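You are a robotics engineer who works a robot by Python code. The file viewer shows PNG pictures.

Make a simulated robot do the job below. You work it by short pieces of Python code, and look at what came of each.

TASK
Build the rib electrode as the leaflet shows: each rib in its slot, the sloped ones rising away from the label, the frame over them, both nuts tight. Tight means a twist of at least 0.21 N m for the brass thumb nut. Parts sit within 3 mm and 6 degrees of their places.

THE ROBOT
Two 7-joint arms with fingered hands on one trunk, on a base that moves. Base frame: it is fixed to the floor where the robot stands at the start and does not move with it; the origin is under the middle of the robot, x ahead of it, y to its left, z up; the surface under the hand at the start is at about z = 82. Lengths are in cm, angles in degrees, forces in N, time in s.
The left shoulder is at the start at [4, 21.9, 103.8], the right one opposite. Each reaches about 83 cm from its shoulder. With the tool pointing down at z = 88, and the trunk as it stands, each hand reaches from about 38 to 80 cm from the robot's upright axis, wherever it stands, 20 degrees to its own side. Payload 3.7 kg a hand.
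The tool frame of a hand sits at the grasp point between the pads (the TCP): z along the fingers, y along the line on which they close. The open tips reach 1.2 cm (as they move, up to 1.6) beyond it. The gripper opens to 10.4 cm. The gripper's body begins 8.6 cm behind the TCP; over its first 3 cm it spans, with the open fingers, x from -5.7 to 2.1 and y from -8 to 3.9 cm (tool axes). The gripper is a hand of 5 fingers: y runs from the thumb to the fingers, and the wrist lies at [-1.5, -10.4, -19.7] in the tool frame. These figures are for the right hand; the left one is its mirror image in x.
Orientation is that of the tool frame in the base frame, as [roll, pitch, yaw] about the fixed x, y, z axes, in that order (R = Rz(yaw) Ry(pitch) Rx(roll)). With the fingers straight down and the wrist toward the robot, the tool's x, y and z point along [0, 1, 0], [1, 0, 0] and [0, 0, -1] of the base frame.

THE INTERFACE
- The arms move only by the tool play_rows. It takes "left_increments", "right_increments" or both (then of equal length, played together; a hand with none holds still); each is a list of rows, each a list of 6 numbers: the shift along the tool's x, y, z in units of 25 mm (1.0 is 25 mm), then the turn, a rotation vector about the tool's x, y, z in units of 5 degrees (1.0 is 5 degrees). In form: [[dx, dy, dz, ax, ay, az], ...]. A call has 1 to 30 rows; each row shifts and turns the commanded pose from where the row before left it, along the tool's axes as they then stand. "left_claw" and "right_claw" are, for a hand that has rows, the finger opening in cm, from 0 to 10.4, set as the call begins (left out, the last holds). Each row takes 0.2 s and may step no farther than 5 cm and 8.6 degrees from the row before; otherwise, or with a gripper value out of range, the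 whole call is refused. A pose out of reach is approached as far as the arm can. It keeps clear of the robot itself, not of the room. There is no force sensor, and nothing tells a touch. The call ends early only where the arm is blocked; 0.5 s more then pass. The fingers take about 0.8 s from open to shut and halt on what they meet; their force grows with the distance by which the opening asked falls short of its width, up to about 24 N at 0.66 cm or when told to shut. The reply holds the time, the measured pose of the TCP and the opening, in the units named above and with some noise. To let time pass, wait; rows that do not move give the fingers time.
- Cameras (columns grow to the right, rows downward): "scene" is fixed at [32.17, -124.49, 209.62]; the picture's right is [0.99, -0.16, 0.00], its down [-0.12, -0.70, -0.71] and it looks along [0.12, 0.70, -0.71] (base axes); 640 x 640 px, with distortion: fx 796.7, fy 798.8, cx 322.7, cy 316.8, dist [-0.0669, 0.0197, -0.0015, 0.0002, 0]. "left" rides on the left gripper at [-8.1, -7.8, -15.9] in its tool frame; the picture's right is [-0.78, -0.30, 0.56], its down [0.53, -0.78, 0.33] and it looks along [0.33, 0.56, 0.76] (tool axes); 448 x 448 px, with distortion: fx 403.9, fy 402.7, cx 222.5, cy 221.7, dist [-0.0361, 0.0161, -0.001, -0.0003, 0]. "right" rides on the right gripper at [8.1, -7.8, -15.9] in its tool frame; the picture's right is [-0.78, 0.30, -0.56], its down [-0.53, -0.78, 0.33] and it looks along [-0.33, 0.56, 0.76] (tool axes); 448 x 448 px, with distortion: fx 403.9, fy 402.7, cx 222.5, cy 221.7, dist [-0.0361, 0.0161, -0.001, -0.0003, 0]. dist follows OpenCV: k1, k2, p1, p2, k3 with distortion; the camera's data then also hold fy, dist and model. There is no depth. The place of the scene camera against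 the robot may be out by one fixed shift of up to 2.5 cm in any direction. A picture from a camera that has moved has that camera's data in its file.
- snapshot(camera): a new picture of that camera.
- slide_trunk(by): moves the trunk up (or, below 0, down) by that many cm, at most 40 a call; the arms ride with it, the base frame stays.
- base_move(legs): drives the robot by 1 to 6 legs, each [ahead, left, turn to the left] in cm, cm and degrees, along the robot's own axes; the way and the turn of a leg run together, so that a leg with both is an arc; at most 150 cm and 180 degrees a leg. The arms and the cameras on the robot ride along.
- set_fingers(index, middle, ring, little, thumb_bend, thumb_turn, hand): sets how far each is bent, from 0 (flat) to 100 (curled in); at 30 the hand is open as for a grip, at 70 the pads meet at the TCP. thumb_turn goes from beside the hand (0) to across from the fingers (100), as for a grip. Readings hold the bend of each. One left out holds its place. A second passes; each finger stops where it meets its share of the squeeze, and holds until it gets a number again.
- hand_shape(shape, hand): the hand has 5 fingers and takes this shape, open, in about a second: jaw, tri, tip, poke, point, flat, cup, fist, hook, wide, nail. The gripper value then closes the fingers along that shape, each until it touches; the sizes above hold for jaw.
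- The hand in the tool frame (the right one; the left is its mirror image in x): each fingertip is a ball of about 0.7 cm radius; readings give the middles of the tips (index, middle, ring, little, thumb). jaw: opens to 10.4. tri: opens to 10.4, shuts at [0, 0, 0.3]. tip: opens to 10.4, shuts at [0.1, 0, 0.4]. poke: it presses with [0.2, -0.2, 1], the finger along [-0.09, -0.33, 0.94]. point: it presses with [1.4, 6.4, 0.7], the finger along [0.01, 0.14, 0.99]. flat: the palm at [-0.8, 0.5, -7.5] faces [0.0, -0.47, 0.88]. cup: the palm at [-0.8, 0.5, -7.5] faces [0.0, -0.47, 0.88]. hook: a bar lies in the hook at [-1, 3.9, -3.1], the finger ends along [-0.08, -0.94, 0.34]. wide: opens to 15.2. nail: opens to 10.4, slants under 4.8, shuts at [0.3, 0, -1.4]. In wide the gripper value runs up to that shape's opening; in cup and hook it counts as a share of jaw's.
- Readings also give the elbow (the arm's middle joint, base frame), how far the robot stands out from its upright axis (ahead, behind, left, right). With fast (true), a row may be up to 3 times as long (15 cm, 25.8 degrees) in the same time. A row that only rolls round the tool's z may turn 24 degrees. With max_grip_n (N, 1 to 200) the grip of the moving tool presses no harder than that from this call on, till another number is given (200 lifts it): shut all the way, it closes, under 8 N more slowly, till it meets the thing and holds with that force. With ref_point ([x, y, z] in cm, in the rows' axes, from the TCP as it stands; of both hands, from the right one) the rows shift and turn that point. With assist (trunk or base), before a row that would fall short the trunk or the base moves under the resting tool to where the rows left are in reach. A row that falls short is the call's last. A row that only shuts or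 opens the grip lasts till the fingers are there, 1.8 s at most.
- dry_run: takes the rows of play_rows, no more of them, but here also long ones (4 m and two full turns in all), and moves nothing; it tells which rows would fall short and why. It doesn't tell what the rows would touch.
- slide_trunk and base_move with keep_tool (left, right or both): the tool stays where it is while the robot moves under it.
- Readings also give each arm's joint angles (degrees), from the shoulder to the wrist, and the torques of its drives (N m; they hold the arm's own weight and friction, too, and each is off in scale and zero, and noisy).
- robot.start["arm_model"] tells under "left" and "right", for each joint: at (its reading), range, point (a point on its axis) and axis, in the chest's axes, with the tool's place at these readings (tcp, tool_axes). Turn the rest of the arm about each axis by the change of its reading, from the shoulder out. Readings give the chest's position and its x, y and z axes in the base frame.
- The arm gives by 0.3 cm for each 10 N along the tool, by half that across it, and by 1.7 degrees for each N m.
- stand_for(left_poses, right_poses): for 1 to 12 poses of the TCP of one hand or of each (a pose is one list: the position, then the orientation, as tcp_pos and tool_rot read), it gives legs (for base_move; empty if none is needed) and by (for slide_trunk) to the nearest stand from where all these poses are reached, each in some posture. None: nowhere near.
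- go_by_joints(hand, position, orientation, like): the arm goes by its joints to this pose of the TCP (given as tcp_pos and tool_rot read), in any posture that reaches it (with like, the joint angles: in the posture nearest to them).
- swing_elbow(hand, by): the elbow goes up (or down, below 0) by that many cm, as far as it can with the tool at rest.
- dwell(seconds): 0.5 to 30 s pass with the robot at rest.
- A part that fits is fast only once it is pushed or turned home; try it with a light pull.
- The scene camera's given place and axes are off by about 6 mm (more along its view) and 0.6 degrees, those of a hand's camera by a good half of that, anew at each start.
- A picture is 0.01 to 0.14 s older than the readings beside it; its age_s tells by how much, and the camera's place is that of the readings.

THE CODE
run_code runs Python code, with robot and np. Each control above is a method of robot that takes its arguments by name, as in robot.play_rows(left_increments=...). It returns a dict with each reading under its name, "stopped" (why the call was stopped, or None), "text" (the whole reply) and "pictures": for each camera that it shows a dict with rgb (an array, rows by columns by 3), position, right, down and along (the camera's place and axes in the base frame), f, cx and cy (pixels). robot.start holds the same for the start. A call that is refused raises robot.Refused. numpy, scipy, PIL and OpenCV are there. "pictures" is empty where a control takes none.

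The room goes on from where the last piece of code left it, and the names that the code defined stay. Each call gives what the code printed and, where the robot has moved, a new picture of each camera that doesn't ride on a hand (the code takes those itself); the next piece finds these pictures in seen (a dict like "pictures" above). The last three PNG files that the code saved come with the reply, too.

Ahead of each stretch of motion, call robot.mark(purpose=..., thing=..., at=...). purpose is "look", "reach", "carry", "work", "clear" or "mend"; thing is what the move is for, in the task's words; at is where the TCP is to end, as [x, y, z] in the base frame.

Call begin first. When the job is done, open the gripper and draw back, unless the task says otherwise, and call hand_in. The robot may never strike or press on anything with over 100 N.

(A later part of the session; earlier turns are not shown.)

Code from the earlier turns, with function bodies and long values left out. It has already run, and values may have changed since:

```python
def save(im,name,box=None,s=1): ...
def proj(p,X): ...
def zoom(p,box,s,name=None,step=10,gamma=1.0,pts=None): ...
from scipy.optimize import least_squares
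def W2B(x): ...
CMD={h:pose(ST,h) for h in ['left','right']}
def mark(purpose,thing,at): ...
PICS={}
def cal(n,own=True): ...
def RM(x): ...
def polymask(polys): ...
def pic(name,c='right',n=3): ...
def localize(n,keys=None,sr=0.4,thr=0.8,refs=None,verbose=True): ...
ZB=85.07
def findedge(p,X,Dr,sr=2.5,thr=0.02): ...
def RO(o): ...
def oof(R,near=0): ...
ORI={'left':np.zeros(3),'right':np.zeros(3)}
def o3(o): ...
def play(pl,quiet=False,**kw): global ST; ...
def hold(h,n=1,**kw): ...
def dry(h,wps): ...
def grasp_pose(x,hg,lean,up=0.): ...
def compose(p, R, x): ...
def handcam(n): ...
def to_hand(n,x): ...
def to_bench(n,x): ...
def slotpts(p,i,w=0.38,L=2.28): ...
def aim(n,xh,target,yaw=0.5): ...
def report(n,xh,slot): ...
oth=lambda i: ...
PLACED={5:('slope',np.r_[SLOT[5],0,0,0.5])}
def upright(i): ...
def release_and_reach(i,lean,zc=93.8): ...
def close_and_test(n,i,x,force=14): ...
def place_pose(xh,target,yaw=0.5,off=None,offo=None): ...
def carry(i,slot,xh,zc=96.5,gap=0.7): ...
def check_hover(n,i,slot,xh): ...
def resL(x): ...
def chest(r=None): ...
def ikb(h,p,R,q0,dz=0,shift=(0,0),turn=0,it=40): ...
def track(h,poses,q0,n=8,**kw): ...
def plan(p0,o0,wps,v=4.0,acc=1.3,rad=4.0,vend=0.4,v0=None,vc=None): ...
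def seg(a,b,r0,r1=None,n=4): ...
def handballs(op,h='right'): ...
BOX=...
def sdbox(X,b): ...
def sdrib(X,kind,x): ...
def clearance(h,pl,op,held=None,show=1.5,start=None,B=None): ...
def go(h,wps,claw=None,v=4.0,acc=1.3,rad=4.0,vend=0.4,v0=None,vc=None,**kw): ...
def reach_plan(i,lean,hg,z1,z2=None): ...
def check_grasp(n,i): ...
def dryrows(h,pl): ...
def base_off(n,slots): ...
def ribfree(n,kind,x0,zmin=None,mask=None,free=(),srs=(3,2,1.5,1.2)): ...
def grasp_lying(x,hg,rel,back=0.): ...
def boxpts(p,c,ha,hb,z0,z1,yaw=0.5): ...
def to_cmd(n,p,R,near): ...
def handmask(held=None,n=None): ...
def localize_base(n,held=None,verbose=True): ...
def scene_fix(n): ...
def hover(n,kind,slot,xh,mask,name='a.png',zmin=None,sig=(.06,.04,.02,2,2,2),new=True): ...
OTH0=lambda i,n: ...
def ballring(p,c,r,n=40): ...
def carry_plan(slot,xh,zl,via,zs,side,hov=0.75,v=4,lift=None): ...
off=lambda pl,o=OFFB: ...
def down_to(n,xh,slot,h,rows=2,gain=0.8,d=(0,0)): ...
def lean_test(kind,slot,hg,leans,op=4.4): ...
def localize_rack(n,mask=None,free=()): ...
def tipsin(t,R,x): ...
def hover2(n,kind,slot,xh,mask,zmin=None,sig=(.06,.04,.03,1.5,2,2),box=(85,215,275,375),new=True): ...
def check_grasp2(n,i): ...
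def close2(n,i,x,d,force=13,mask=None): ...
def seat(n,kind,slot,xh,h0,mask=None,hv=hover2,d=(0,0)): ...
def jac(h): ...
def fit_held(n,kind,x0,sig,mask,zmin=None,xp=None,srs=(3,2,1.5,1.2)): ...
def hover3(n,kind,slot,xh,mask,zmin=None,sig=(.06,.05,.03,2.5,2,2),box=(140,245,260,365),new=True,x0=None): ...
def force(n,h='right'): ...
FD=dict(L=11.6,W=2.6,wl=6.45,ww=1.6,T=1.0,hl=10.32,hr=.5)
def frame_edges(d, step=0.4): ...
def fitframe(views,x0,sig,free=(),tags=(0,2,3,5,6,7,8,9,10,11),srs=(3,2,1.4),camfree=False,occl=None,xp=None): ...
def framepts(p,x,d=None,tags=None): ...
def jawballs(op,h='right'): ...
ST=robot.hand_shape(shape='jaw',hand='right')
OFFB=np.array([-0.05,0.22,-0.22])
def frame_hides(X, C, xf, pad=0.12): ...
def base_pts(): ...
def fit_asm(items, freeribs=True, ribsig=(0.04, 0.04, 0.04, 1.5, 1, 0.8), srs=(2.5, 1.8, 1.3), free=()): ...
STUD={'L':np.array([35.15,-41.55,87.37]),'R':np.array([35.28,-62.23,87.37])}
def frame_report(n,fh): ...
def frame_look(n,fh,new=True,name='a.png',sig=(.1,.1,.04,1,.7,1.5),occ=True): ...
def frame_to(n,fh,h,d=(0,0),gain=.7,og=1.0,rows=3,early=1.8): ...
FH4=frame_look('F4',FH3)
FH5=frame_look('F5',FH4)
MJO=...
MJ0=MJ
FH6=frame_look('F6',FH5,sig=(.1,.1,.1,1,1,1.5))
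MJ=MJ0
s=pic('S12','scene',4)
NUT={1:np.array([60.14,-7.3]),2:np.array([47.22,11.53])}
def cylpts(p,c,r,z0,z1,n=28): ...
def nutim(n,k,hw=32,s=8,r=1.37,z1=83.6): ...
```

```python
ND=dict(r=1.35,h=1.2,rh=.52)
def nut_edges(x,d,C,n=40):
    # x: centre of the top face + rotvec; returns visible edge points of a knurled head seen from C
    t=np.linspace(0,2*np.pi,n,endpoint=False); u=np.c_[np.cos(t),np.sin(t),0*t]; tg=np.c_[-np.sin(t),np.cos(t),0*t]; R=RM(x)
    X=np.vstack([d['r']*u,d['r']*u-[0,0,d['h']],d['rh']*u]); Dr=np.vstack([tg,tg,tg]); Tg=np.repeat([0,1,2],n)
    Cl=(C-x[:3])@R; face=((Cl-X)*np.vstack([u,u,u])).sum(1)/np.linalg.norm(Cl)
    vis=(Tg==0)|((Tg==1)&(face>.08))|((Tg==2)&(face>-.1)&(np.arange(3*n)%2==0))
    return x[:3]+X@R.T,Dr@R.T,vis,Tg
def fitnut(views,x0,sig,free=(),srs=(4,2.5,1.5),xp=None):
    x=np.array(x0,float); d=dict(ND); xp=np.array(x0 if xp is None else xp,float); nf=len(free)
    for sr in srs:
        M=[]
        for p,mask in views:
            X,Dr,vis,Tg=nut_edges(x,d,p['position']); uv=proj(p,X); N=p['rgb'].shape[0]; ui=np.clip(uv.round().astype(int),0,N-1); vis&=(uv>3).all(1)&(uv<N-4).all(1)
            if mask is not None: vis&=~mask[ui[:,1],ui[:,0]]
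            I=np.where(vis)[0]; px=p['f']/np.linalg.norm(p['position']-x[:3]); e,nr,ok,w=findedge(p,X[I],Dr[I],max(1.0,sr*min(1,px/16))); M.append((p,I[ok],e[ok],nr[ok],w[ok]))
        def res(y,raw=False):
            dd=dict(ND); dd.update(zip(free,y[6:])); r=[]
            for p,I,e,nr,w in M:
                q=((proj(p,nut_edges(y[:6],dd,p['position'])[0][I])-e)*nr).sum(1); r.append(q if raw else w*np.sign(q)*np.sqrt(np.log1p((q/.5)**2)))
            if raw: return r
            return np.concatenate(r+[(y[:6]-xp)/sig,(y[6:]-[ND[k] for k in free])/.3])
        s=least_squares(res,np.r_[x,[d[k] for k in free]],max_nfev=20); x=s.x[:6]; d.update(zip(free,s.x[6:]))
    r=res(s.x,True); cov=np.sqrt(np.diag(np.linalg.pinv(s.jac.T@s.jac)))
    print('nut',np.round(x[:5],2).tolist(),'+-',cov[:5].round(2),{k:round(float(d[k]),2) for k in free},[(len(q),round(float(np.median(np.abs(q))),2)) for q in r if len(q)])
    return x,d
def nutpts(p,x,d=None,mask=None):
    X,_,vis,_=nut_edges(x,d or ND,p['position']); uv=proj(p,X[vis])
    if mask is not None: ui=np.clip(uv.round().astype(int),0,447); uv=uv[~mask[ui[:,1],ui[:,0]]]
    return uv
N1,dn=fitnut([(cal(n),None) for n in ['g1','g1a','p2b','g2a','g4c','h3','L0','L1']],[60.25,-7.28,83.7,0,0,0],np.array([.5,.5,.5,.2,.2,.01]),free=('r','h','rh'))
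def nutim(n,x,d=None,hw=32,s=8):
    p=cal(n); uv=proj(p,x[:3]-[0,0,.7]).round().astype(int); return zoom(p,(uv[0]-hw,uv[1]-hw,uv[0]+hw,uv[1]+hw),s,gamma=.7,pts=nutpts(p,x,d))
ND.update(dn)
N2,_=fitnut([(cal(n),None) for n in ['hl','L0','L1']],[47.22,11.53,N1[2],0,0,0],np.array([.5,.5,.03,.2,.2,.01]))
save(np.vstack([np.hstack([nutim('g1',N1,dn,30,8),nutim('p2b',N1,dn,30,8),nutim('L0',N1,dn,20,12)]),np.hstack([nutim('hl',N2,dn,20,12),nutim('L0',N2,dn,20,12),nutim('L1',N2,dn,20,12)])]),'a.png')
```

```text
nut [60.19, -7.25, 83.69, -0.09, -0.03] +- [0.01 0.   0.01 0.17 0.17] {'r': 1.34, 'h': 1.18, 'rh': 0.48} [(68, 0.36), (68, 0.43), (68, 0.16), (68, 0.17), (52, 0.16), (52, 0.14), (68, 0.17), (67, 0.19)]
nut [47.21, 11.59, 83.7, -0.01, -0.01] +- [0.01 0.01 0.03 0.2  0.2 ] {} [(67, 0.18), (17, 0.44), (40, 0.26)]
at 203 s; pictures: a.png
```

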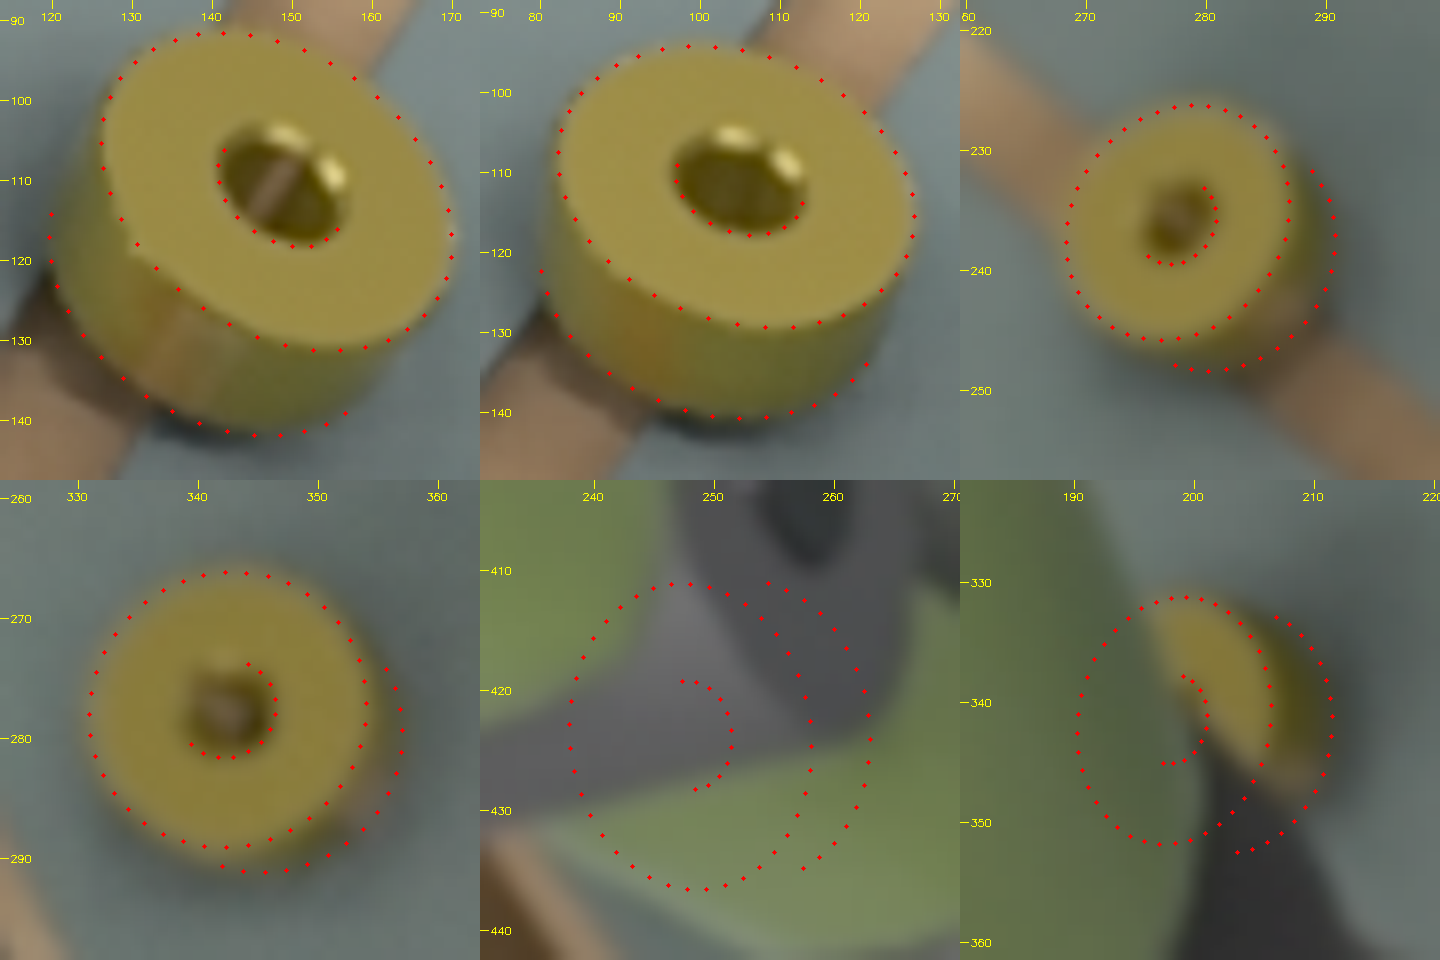

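```python
p0,o0=CMD['right'][0].copy(),ORI['right'].copy()
up=(p0+[0,0,9],o0)
for yaw in (0,-20,20,35):
    print('nut1 yaw',yaw,end=': '); w=[up,([60.2,-7.5,90],(yaw,0,0)),([60.2,-7.5,83.8],(yaw,0,0))]; r=dry('right',w)
    print('   ',track('right',[(p,RO(o)) for p,o in w],ST['right_joint angles'])[-1])
for s in 'RL':
    c=STUD[s]+[0,0,1.0]
    for ys in ([0,20,40,60,80,100,120],[0,-30,-60,-90,-120,-150,-180,-200,-220,-240]):
        w=[up,(c+[0,0,7],(0,0,0))]+[(c,(y,0,0)) for y in ys]; print(s,ys,end=': '); r=dry('right',w)
```

```text
nut1 yaw 0: every row is in reach
    ([78, -23, -94, 21, -125, 56, -123], 0.0)
nut1 yaw -20: right hand would fall short: row 2, 3 (row 2: joint 2 at its end (1 is at the shoulder); short by 1.8 cm and 1.0 degrees; no clear posture reaches the last pose from here; it does with the base 10.0 cm ahead and 0.0 to the left; it does with the tool turned by [30.0, 1.0, 0.0] degrees about the base axes; with assist the robot looks for a place from which the rows are in reach)
    ([77, -23, -90, 21, -136, 69, -103], 12.7)
nut1 yaw 20: every row is in reach
    ([79, -15, -94, 31, -116, 48, -144], 0.0)
nut1 yaw 35: every row is in reach
    ([79, -14, -92, 28, -102, 44, -170], 0.0)
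R [0, 20, 40, 60, 80, 100, 120]: right hand would fall short: row 4, 9 (row 4: joint 7 at its end (1 is at the shoulder); short by 0.0 cm and 5.0 degrees; another posture of the arm reaches the last pose; with assist the robot looks for a place from which the rows are in reach)
R [0, -30, -60, -90, -120, -150, -180, -200, -220, -240]: every row is in reach
L [0, 20, 40, 60, 80, 100, 120]: right hand would fall short: row 6, 7, 8, 9 (row 6: joint 3, 7 at its end (1 is at the shoulder); short by 0.1 cm and 8.0 degrees; another posture of the arm reaches the last pose; with assist the robot looks for a place from which the rows are in reach)
L [0, -30, -60, -90, -120, -150, -180, -200, -220, -240]: every row is in reach
at 203 s; pictures: scene
```

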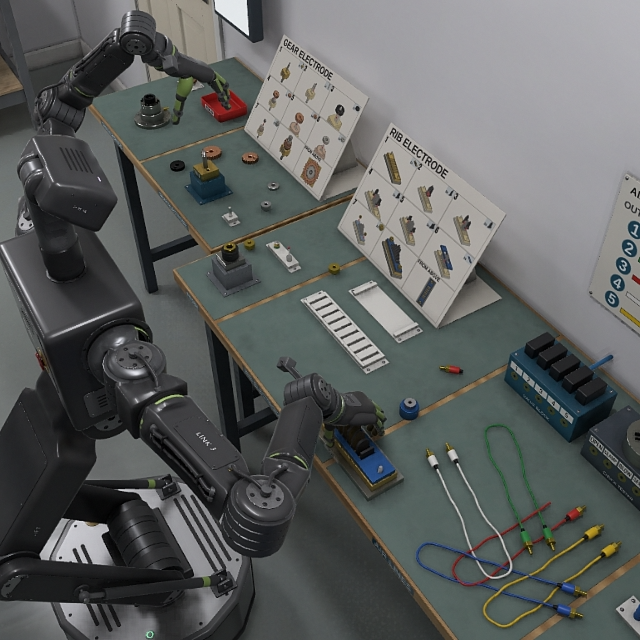

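```python
c=STUD['R']+[0,0,1.0]
ys=[0,-30,-60,-90,-120,-150,-180,-210,-240,-270,-300,-330]
w=[up,(c+[0,0,7],(0,0,0))]+[(c,(y,0,0)) for y in ys]; r=dry('right',w)
for y,t in zip([0,0]+ys,track('right',[(p,RO(o)) for p,o in w],ST['right_joint angles'])): print(y,t)
print('LEFT',CMD['left'][0],ST['left_joint angles'],ST['left_tcp_pos'],W2B(ST['left_tcp_pos']))
n2=np.r_[N2[:2],83.6]; c=STUD['L']+[0,0,1.0]
for y2 in (0,-30,-60):
    w=[(n2+[0,0,14],(y2,0,0)),(n2,(y2,0,0))]; print('nut2',y2,end=': '); r=dry('left',w); print('   ',track('left',[(p,RO(o)) for p,o in w],ST['left_joint angles'])[-1])
for ys in ([-30,0,30,60,90,120,150,180],[-30,-60,-90,-120,-150,-180,-210]):
    w=[(n2+[0,0,14],(-30,0,0)),(n2,(-30,0,0)),(n2+[0,0,14],(-30,0,0)),(c+[0,0,7],(-30,0,0))]+[(c,(y,0,0)) for y in ys]; print(ys,end=': '); r=dry('left',w)
    for y,t in zip(ys,track('left',[(p,RO(o)) for p,o in w],ST['left_joint angles'])[4:]): print('  ',y,t)
```

```text
every row is in reach
0 ([94, 88, -93, 134, -116, 65, -129], 0.0)
0 ([95, 99, -93, 123, -107, 58, -151], 0.0)
0 ([89, 97, -102, 121, -117, 46, -145], 0.0)
-30 ([89, 91, -103, 127, -136, 67, -102], 0.0)
-60 ([89, 80, -103, 125, -134, 90, -71], 0.0)
-90 ([89, 70, -101, 116, -121, 106, -44], 0.0)
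-120 ([90, 63, -103, 103, -105, 113, -21], 0.0)
-150 ([91, 59, -104, 90, -89, 114, 0], 0.0)
-180 ([88, 59, -99, 79, -76, 114, 21], 0.0)
-210 ([81, 63, -89, 73, -67, 110, 43], 0.0)
-240 ([77, 70, -84, 75, -59, 99, 66], 0.0)
-270 ([74, 79, -83, 84, -55, 80, 88], 0.0)
-300 ([72, 89, -84, 96, -58, 59, 115], 0.0)
-330 ([70, 96, -84, 110, -79, 41, 157], 0.0)
LEFT [ 39.   12.  122.6] [118.7, 63.6, -69.4, 101.8, 89.1, -103.7, 37.4] [31.7, 25.76, 122.78] [ 39.04159404  12.00922708 122.78      ]
nut2 0: every row is in reach
    ([73, 66, -90, 106, 49, -51, 54], 0.0)
nut2 -30: every row is in reach
    ([70, 68, -85, 96, 82, -40, -1], 0.0)
nut2 -60: every row is in reach
    ([67, 62, -78, 81, 110, -55, -53], 0.0)
[-30, 0, 30, 60, 90, 120, 150, 180]: left hand would fall short: row 7, 8, 9, 10, 11, 12 (row 7: joint 2 at its end (1 is at the shoulder); short by 0.1 cm and 18.0 degrees; no clear posture reaches the last pose from here; it does with the base 7.1 cm ahead and -7.1 to the left; it does with the tool turned by [-12.0, -28.0, 0.0] degrees about the base axes; with assist the robot looks for a place from which the rows are in reach)
   -30 ([82, -10, -95, 90, 46, -76, 76], 0.0)
   0 ([79, -20, -93, 81, 44, -96, 100], 0.0)
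   30 ([76, -23, -90, 66, 44, -111, 119], 7.1)
   60 ([80, -23, -94, 50, 61, -115, 143], 14.7)
   90 ([84, -23, -99, 34, 81, -115, 165], 19.5)
   120 ([84, -23, -102, 19, 98, -115, 172], 20.8)
   150 ([93, -23, -147, 17, 163, -106, 172], 19.7)
   180 ([81, -23, -144, 2, 164, -112, 172], 22.3)
[-30, -60, -90, -120, -150, -180, -210]: left hand would fall short: row 10, 11 (row 10: joint 2 at its end (1 is at the shoulder); short by 0.2 cm and 31.0 degrees; no clear posture reaches the last pose from here; it does with the base 7.1 cm ahead and -7.1 to the left; it does with the tool turned by [-24.0, -18.0, 0.0] degrees about the base axes; with assist the robot looks for a place from which the rows are in reach)
   -30 ([82, -10, -95, 90, 46, -76, 76], 0.0)
   -60 ([83, -4, -95, 89, 59, -56, 42], 0.0)
   -90 ([81, -4, -91, 79, 87, -51, -9], 0.0)
   -120 ([77, -11, -84, 60, 105, -68, -55], 0.0)
   -150 ([82, -23, -90, 31, 120, -88, -95], 3.0)
   -180 ([82, -23, -90, 28, 115, -102, -118], 15.5)
   -210 ([83, -23, -89, 28, 103, -113, -142], 20.3)
at 203 s; pictures: scene
```

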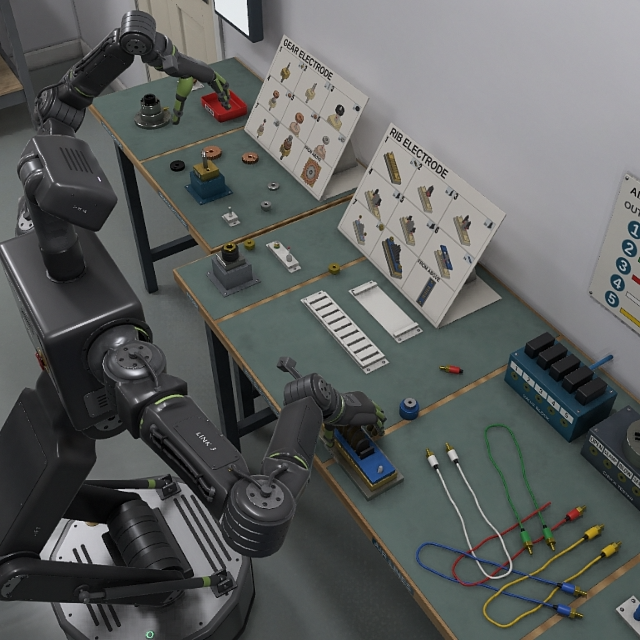

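```python
p0,o0=CMD['right'][0].copy(),ORI['right'].copy()
p1=np.array([38.5,-47.0,97.5]); o1=np.array([4,0,0.])
pl1=plan(p0,o0,[(p0+[0,0,9.0],o0),(p1,o1)],v=3,acc=1.0,rad=2.2,vend=.6)
clearance('right',off(pl1,OFFB),6.8,show=2.0,start=(p0+OFFB,o0),B=jawballs(6.8))
mark('clear','frame',p1)
play({'right':pl1})
pic('F7'); save(PICS['F7']['rgb'],'a.png',s=2.2)
mark('reach','brass thumb nut',[60.2,-7.4,83.8])
ST=robot.hand_shape(shape='tri',hand='right'); print(ST['right_fingertips'],ST['right_bend'])
pic('F7b'); save(PICS['F7b']['rgb'],'b.png',s=2)
```

```text
8 rows; hand/plate 1.68 (row -1.2, part [-1.1, 4.2, 0.4]); hand/brass 0.74 (row -1.2, part [0.6, 4.2, 0.4]); hand/slot5 1.34 (row -1.2, part [0.0, -4.2, 0.3]); hand/slot6 1.38 (row -1.2, part [-1.1, 4.2, 0.4]); hand/slot4 1.34 (row -1.2, part [0.6, 4.2, 0.4]); hand/slot7 1.62 (row -1.2, part [-2.8, 4.2, 0.0])
right t 205.4 cmd [ 38.5 -47.   97.5] yaw 4.0 err [-0.05  0.34 -0.43] [-0.1  0.2  0.1] grip 7.1 q [97, 74, -93, 132, -117, 70, -122]
F7 tool by camera [ 38.49 -46.72  97.17] -cmd [-0.01  0.28 -0.33] [-0.16  0.3   0.1 ]
[[0.83, 5.74, 0.31], [-0.84, 5.87, 0.33], [-2.54, -0.83, -5.33], [-3.6, -0.9, -5.64], [-0.02, -5.95, 0.19]] [31.0, 30.0, 94.0, 93.0, 34.0, 98.0]
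F7b tool by camera [ 38.48 -46.72  97.16] -cmd [-0.02  0.28 -0.34] [-0.13  0.27  0.09]
at 206 s; pictures: scene, a.png, b.png
```

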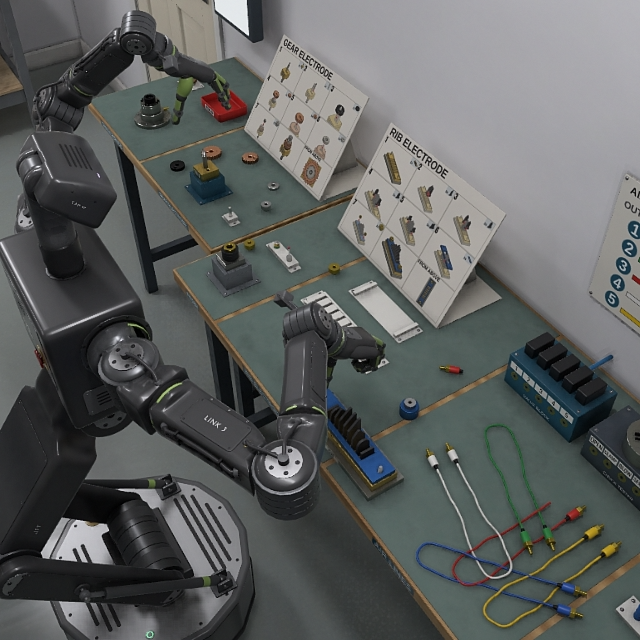

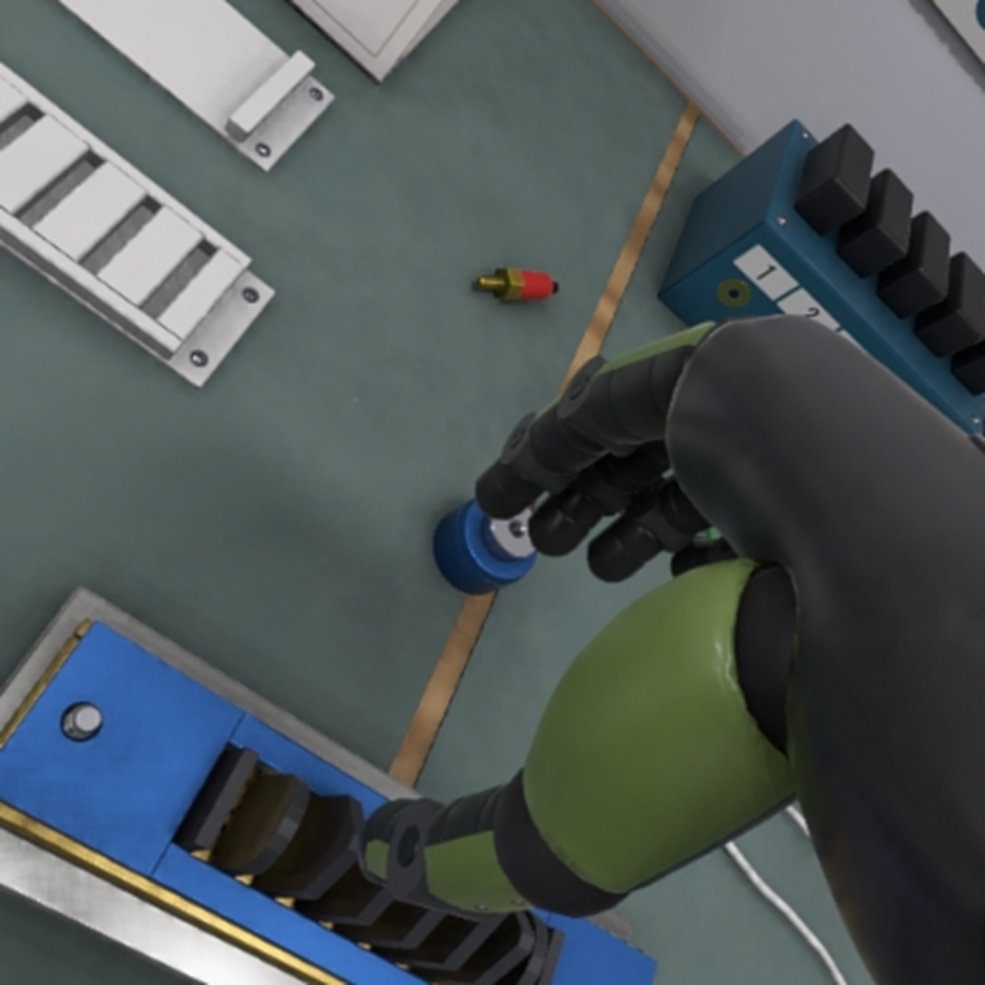

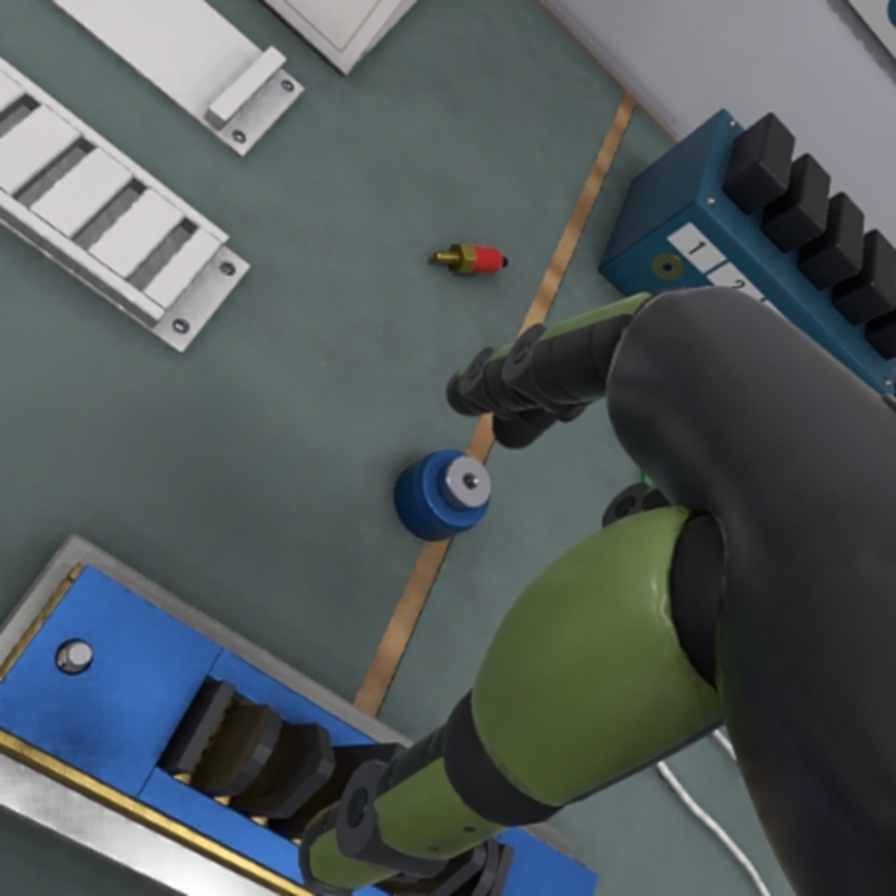

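```python
def triballs(op,h='right'):
    w=op/2+0.75; B=[]
    for x in (.84,-.84): B+=seg((x,w,.4),(x,w+.8,-1.2),.7)+seg((x,w+.8,-1.2),(x,w+1.6,-3.8),.78,.85)+seg((x,w+1.6,-3.8),(x*1.1+.3,2.6,-7.6),.85,1.1)
    B+=seg((0,-w,.3),(0,-w-.75,-1.55),.72,.8)+seg((0,-w-.75,-1.55),(0,-w-1.2,-4.2),.8,.95)+seg((0,-w-1.2,-5),(0,-3.9,-8),1.3,1.7)
    for x,dz in [(-2.65,0),(-4.0,-.8)]: B+=seg((x,3.2,-3.2+dz),(x,.3,-3.15+dz),.75)+seg((x,.3,-3.15+dz),(x,-.8,-5+dz),.7,n=3)+seg((x,3.2,-3.2+dz),(x-.3,2.5,-7.6+dz*.6),.85)
    for x in(-4.2,-1.8,.6): B+=seg((x,1.8,-8.6),(x*.6-.7,-4,-12),1.7,2.1)
    B+=seg((-1.5,-5.8,-13.4),(-1.5,-10.4,-19.7),3.7,4.6)+[(8.5,-8.4,-16.8,2.2)]+seg((2,-9.5,-18.5),(8,-8.6,-17),.8)
    B=np.array(B)
    if h=='left': B[:,0]*=-1
    return B
BOX['frame']=((59.3,66.4),(-35.6,-14),(81,83.2)); BOX['clamp']=((32.6,37.9),(-63.5,-40.2),(81,86.0))
OFF=np.array([0.0,0.35,-0.45])
pg=np.r_[N1[:2],83.55]-OFF; og=np.array([20,0,0.])
p0,o0=CMD['right'][0].copy(),ORI['right'].copy()
pl=plan(p0,o0,[([pg[0],pg[1],89.5],og),(pg,og)],v=4,acc=1.0,rad=2.8,vend=.3,vc=2.0)
clearance('right',off(pl,OFF),4.8,show=2.5,start=(p0,o0),B=triballs(4.8)); r=dryrows('right',pl)
if 'every row' in r['text']:
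    play({'right':pl},right_claw=4.8)
    pic('n1'); localize('n1'); print(ST['right_fingertips'])
    zoom(cal('n1'),(130,200,300,400),5.5,'a.png',gamma=.6,pts=nutpts(cal('n1'),N1))
    save(PICS['n1']['rgb'],'b.png',s=2)
```

```text
18 rows; hand/table 0.52 (row 18.8, part [0.8, 3.2, 0.4])
every row is in reach
right t 211.1 cmd [60.19 -7.6  84.  ] yaw 20.0 err [-0.1   0.29 -0.19] [-0.1 -0.1  0. ] grip 4.81 q [79, -14, -95, 34, -116, 49, -141]
n1 tool by camera [60.02 -7.23 83.74] -cmd [-0.17  0.37 -0.26] [-0.09 -0.02  0.03]
n1 n 3 med 0.69 tool [60.03 -7.23 83.71] -cmd [-0.16  0.37 -0.29] [-0.07 -0.01  0.02]
[[0.79, 3.02, 0.42], [-0.87, 3.1, 0.37], [-2.52, -0.65, -5.58], [-3.62, -0.81, -6.16], [-0.06, -3.21, 0.35]]
at 211 s; pictures: scene, a.png, b.png
```

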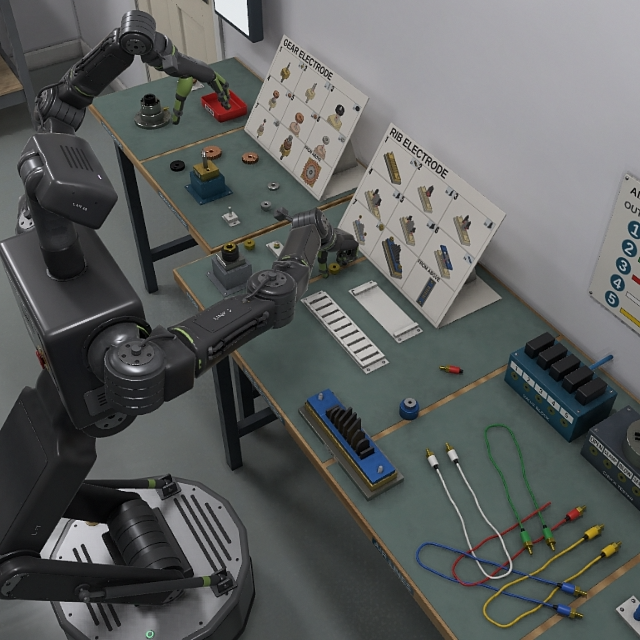

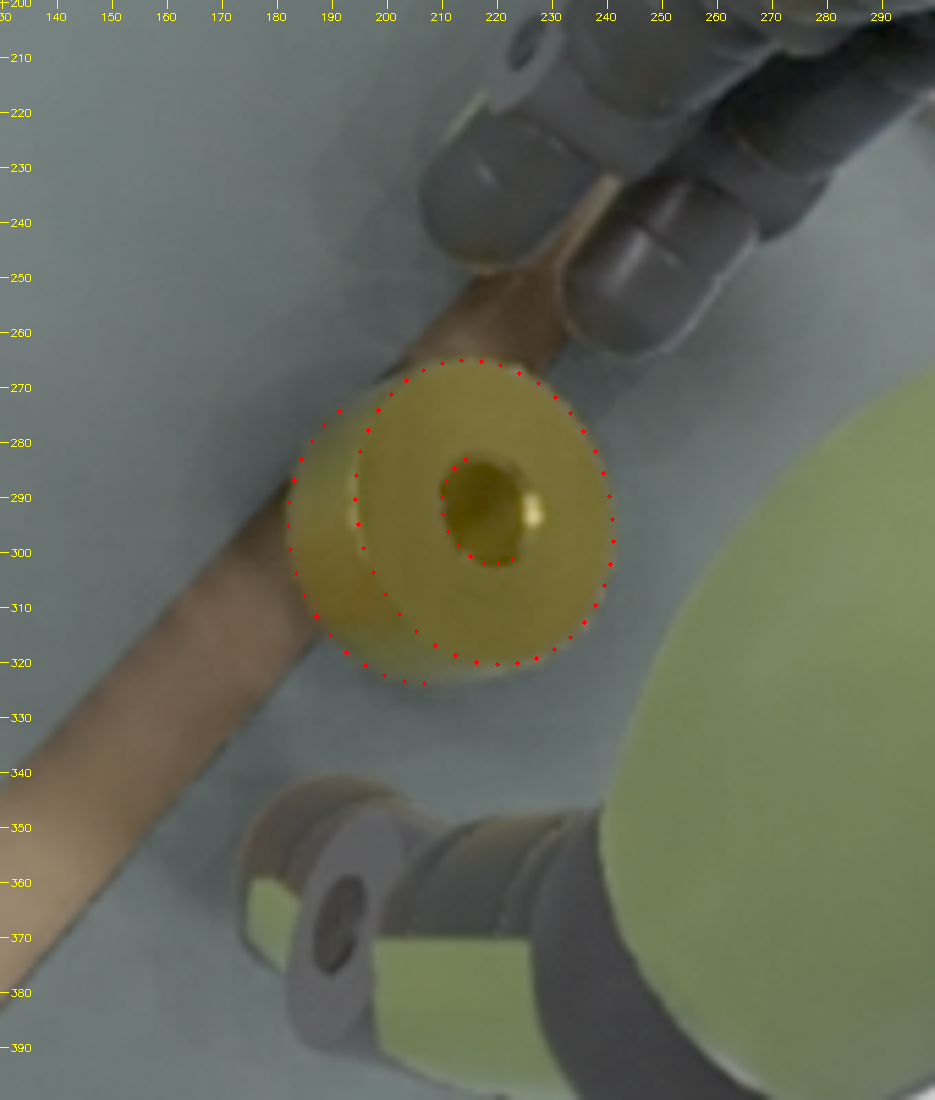

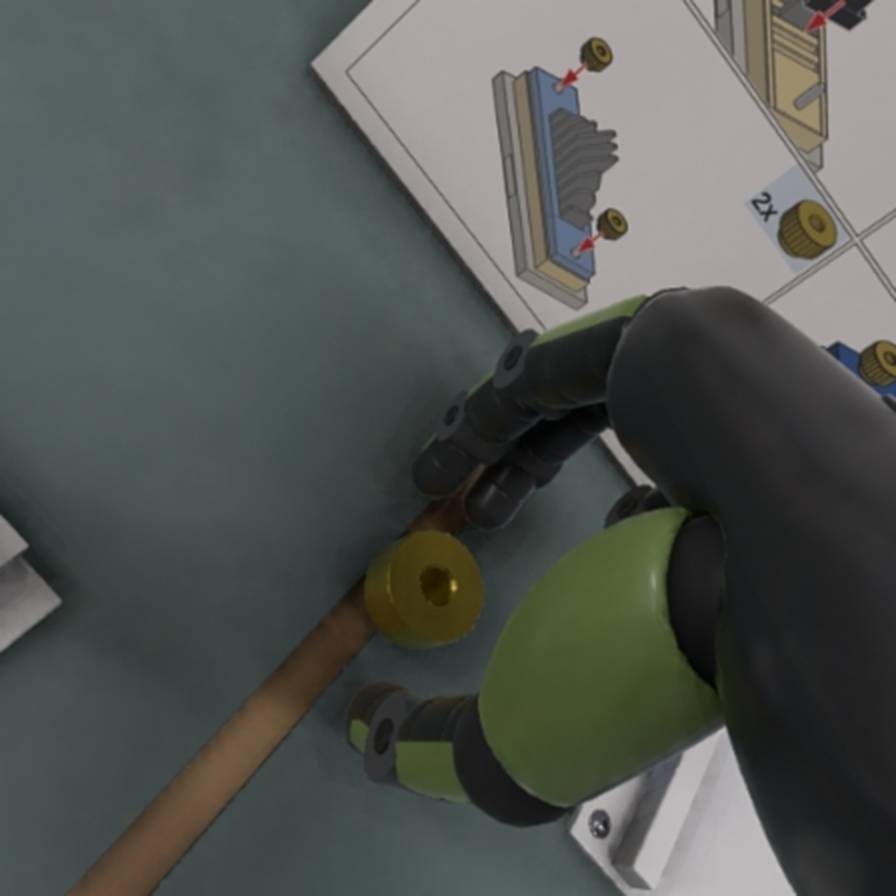

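```python
print(to_hand('n1',N1).round(2))
play({'right':[(CMD['right'][0]+[0.1,0,-0.22],ORI['right'])]},quiet=True)
hold('right',right_claw=0,max_grip_n=14)
pic('n1a'); localize('n1a'); print(ST['right_fingertips']); x0=to_hand('n1a',N1); print(x0.round(2))
zoom(cal('n1a'),(150,220,290,370),7,'a.png',gamma=.6,pts=nutpts(cal('n1a'),N1));
```

```text
[ 1.400e-01 -7.000e-02 -2.000e-02 -3.000e-02 -2.000e-02 -2.002e+01]
right t 213.5 cmd [60.29 -7.6  83.78] yaw 20.0 err [-0.11  0.34 -0.12] [-0.1 -0.3 -0.1] grip 1.99 q [79, -14, -95, 32, -116, 48, -142]
n1a tool by camera [60.25 -7.37 83.51] -cmd [-0.04  0.23 -0.27] [ 0.04 -0.06 -0.  ]
n1a n 4 med 0.61 tool [60.24 -7.29 83.46] -cmd [-0.05  0.31 -0.32] [ 0.04 -0.03  0.03]
[[0.81, 1.66, 0.29], [-0.74, 1.56, 0.4], [-2.49, -0.73, -6.04], [-3.59, -0.69, -6.57], [-0.03, -2.02, 0.17]]
[-3.000e-02  5.000e-02  2.300e-01 -1.300e-01  2.000e-02 -2.003e+01]
at 214 s; pictures: scene, a.png
```

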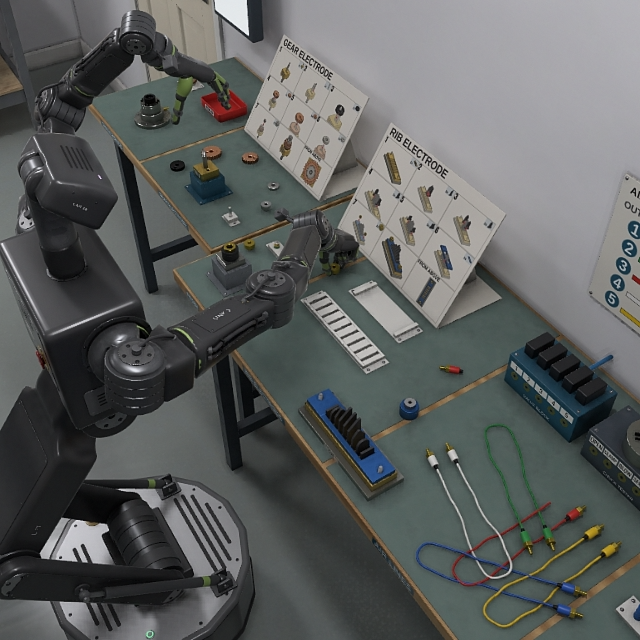

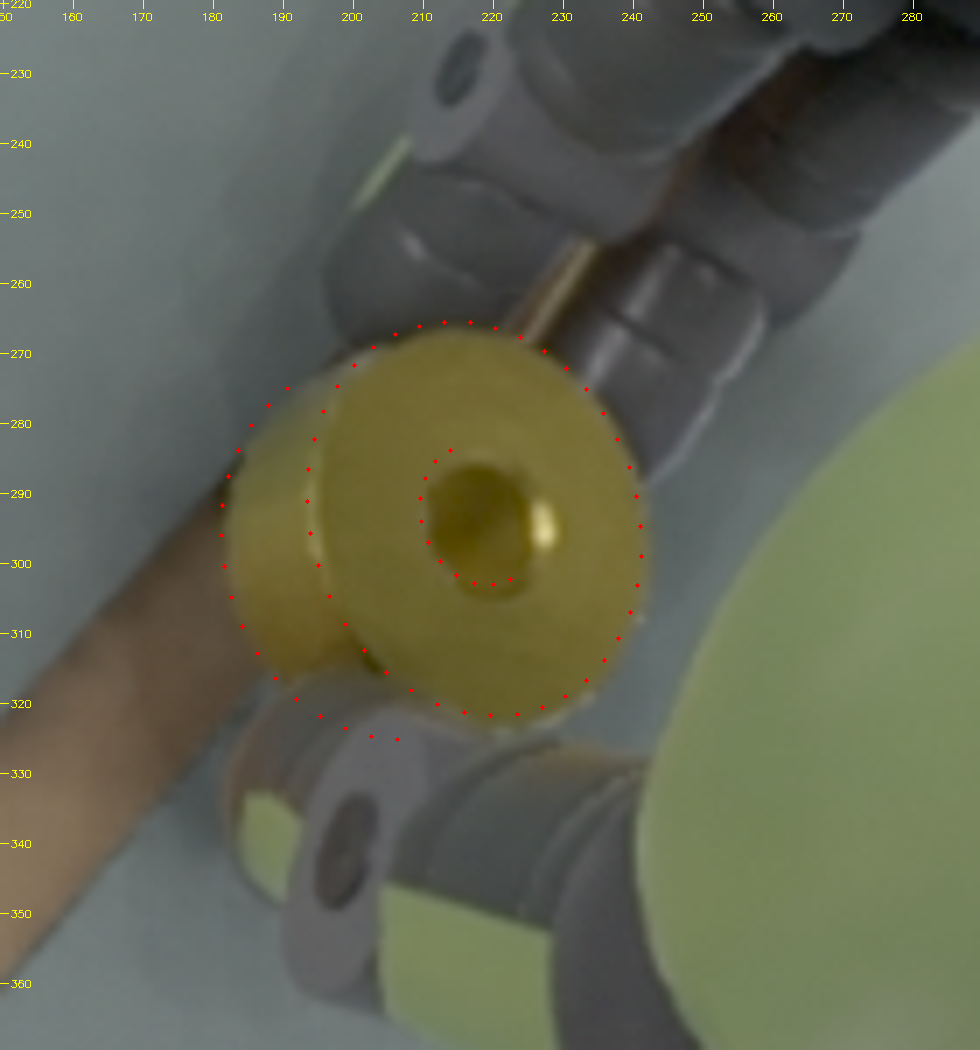

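```python
MN_=polymask([[(180,335),(188,315),(203,313),(214,322),(228,323),(240,326),(245,300),(290,262),(448,262),(448,448),(190,448)]])
NH,_=fitnut([(handcam('n1a'),MN_)],[-.1,0,.23,0,0,0],np.array([.15,.15,.05,2,2,.01]))
FRB=to_bench('F6',FH6); FRB[2]=ZB+FD['T']+.02; FRB[3:5]=0; print(FRB.round(2))
for n in ['F7']: localize(n); fit_asm([(n,MJO,to_hand(n,FRB))],freeribs=False,srs=(2.2,1.4))
FRB2,_,_=fitframe([(cal('F7'),MJO),(cal('F6'),MJO)],FRB,np.array([.1,.1,.1,.3,.3,.5]),occl=[list(PLACED.values())]*2,tags=(0,2,3,6,8,9,10,11))
sc=pic('S13','scene',4)
FRB3,_,_=fitframe([(cal('S13'),None)],FRB2,np.array([.1,.1,.03,.5,.3,.5]),occl=[list(PLACED.values())],tags=(0,1,8,9),srs=(1.5,1))
a=zoom(cal('F7'),(0,260,200,448),4.5,gamma=.6,pts=np.vstack([framepts(cal('F7'),FRB2),proj(cal('F7'),STUD['L'])]))
b=zoom(cal('S13'),(295,380,405,495),7.36,gamma=.7,pts=np.vstack([framepts(cal('S13'),FRB2,tags=(0,1,8,9)),proj(cal('S13'),STUD['L']),proj(cal('S13'),STUD['R'])]))
save(np.hstack([a[:846],b[:846]]),'a.png',s=.85)
```

```text
nut [-0.05, -0.02, 0.23, 0.69, -0.14] +- [0.02 0.02 0.04 0.78 0.98] {} [(51, 0.22)]
[ 3.529e+01 -5.186e+01  8.599e+01  0.000e+00  0.000e+00  1.000e-02]
F7 n 10 med 0.19 tool [ 38.5  -46.62  97.18] -cmd [ 0.    0.38 -0.32] [-0.11  0.29  0.11]
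n 399 med 0.23 {}
F7 -cmd [ 0.01  0.42 -0.46] [-0.13  0.29  0.1 ]
frame [ 3.527e+01 -5.186e+01  8.611e+01 -1.600e-01 -4.000e-02  1.400e-01] +- [0.01 0.01 0.02 0.09 0.24 0.05] {} [(102, 0.36), (102, 0.25)]
frame [ 3.530e+01 -5.185e+01  8.611e+01 -4.000e-02 -7.000e-02  1.600e-01] +- [0.02 0.04 0.03 0.25 0.28 0.17] {} [(111, 0.09)]
at 214 s; pictures: a.png
```

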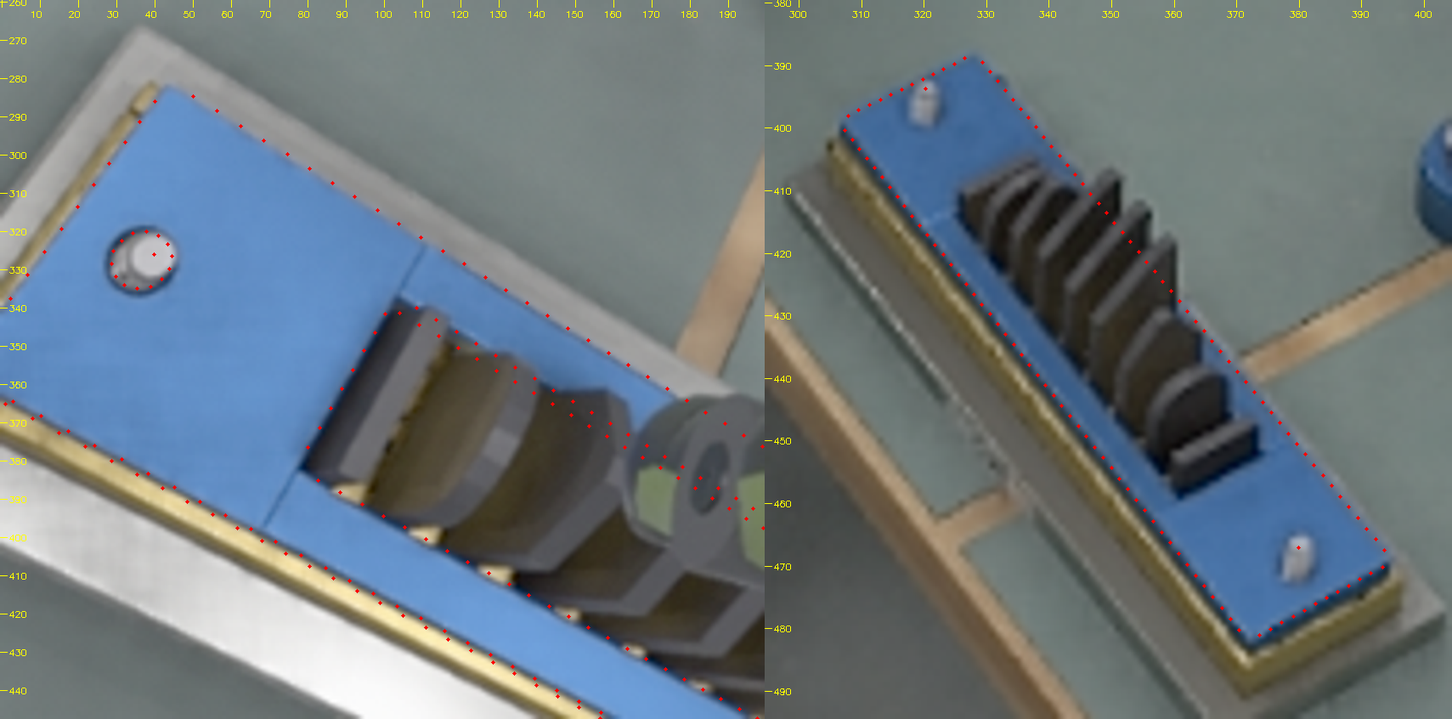

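```python
FRB=np.array([35.28,-51.86,86.1,0,0,0.15]); FD['T']=0.98; NHT=1.7
OFFB=np.array([-0.03,0.25,-0.3])
ph=STUD['R']+[0,0,2.4+NHT-NH[2]]-OFFB-[NH[0],NH[1],0]; oh=np.array([0,0.,0])
p0,o0=CMD['right'][0].copy(),ORI['right'].copy()
pl=plan(p0,o0,[(p0+[0,0,7],o0),([45,-57,95.5],(4,0,0)),(ph+[0,0,3.2],oh),(ph,oh)],v=4,acc=1.0,rad=[4,8,2.6],vend=.3,v0=(.4,.4),vc=[2.5,4,2])
B=np.vstack([triballs(2.2),[(0,0,.4,1.4),(0,0,.9,.8)]])
clearance('right',off(pl,OFFB),2.2,show=3,start=(p0+OFF,o0),B=B); r=dryrows('right',pl)
if 'every row' in r['text']:
    mark('carry','brass thumb nut',ph-[0,0,2.7])
    play({'right':pl})
    pic('s1'); localize('s1')
    NH1,_=fitnut([(handcam('s1'),MN_)],NH,np.array([.15,.15,.05,2,2,.01]))
    zoom(cal('s1'),(80,180,300,400),5,'a.png',gamma=.6,pts=np.vstack([nutpts(handcam('s1'),NH1),framepts(cal('s1'),FRB),proj(cal('s1'),STUD['R'])]))
    save(PICS['s1']['rgb'],'b.png',s=2)
```

```text
24 rows; hand/table -0.40 (row -1.2, part [0.0, 0.0, 0.4]); hand/studR 2.07 (row 24.8, part [0.0, 0.0, 0.4])
every row is in reach
right t 219.4 cmd [ 35.36 -62.46  91.54] yaw 0.0 err [-0.07  0.41 -0.26] [-0.   0.4  0.2] grip 1.95 q [88, 98, -95, 123, -112, 51, -148]
s1 tool by camera [ 35.42 -62.16  91.32] -cmd [ 0.06  0.3  -0.21] [0.07 0.27 0.19]
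s1 n 7 med 0.16 tool [ 35.4  -62.15  91.32] -cmd [ 0.04  0.31 -0.22] [0.05 0.25 0.23]
nut [-0.08, -0.04, 0.25, 0.36, -0.09] +- [0.02 0.02 0.04 0.67 0.83] {} [(53, 0.2)]
at 219 s; pictures: scene, a.png, b.png
```

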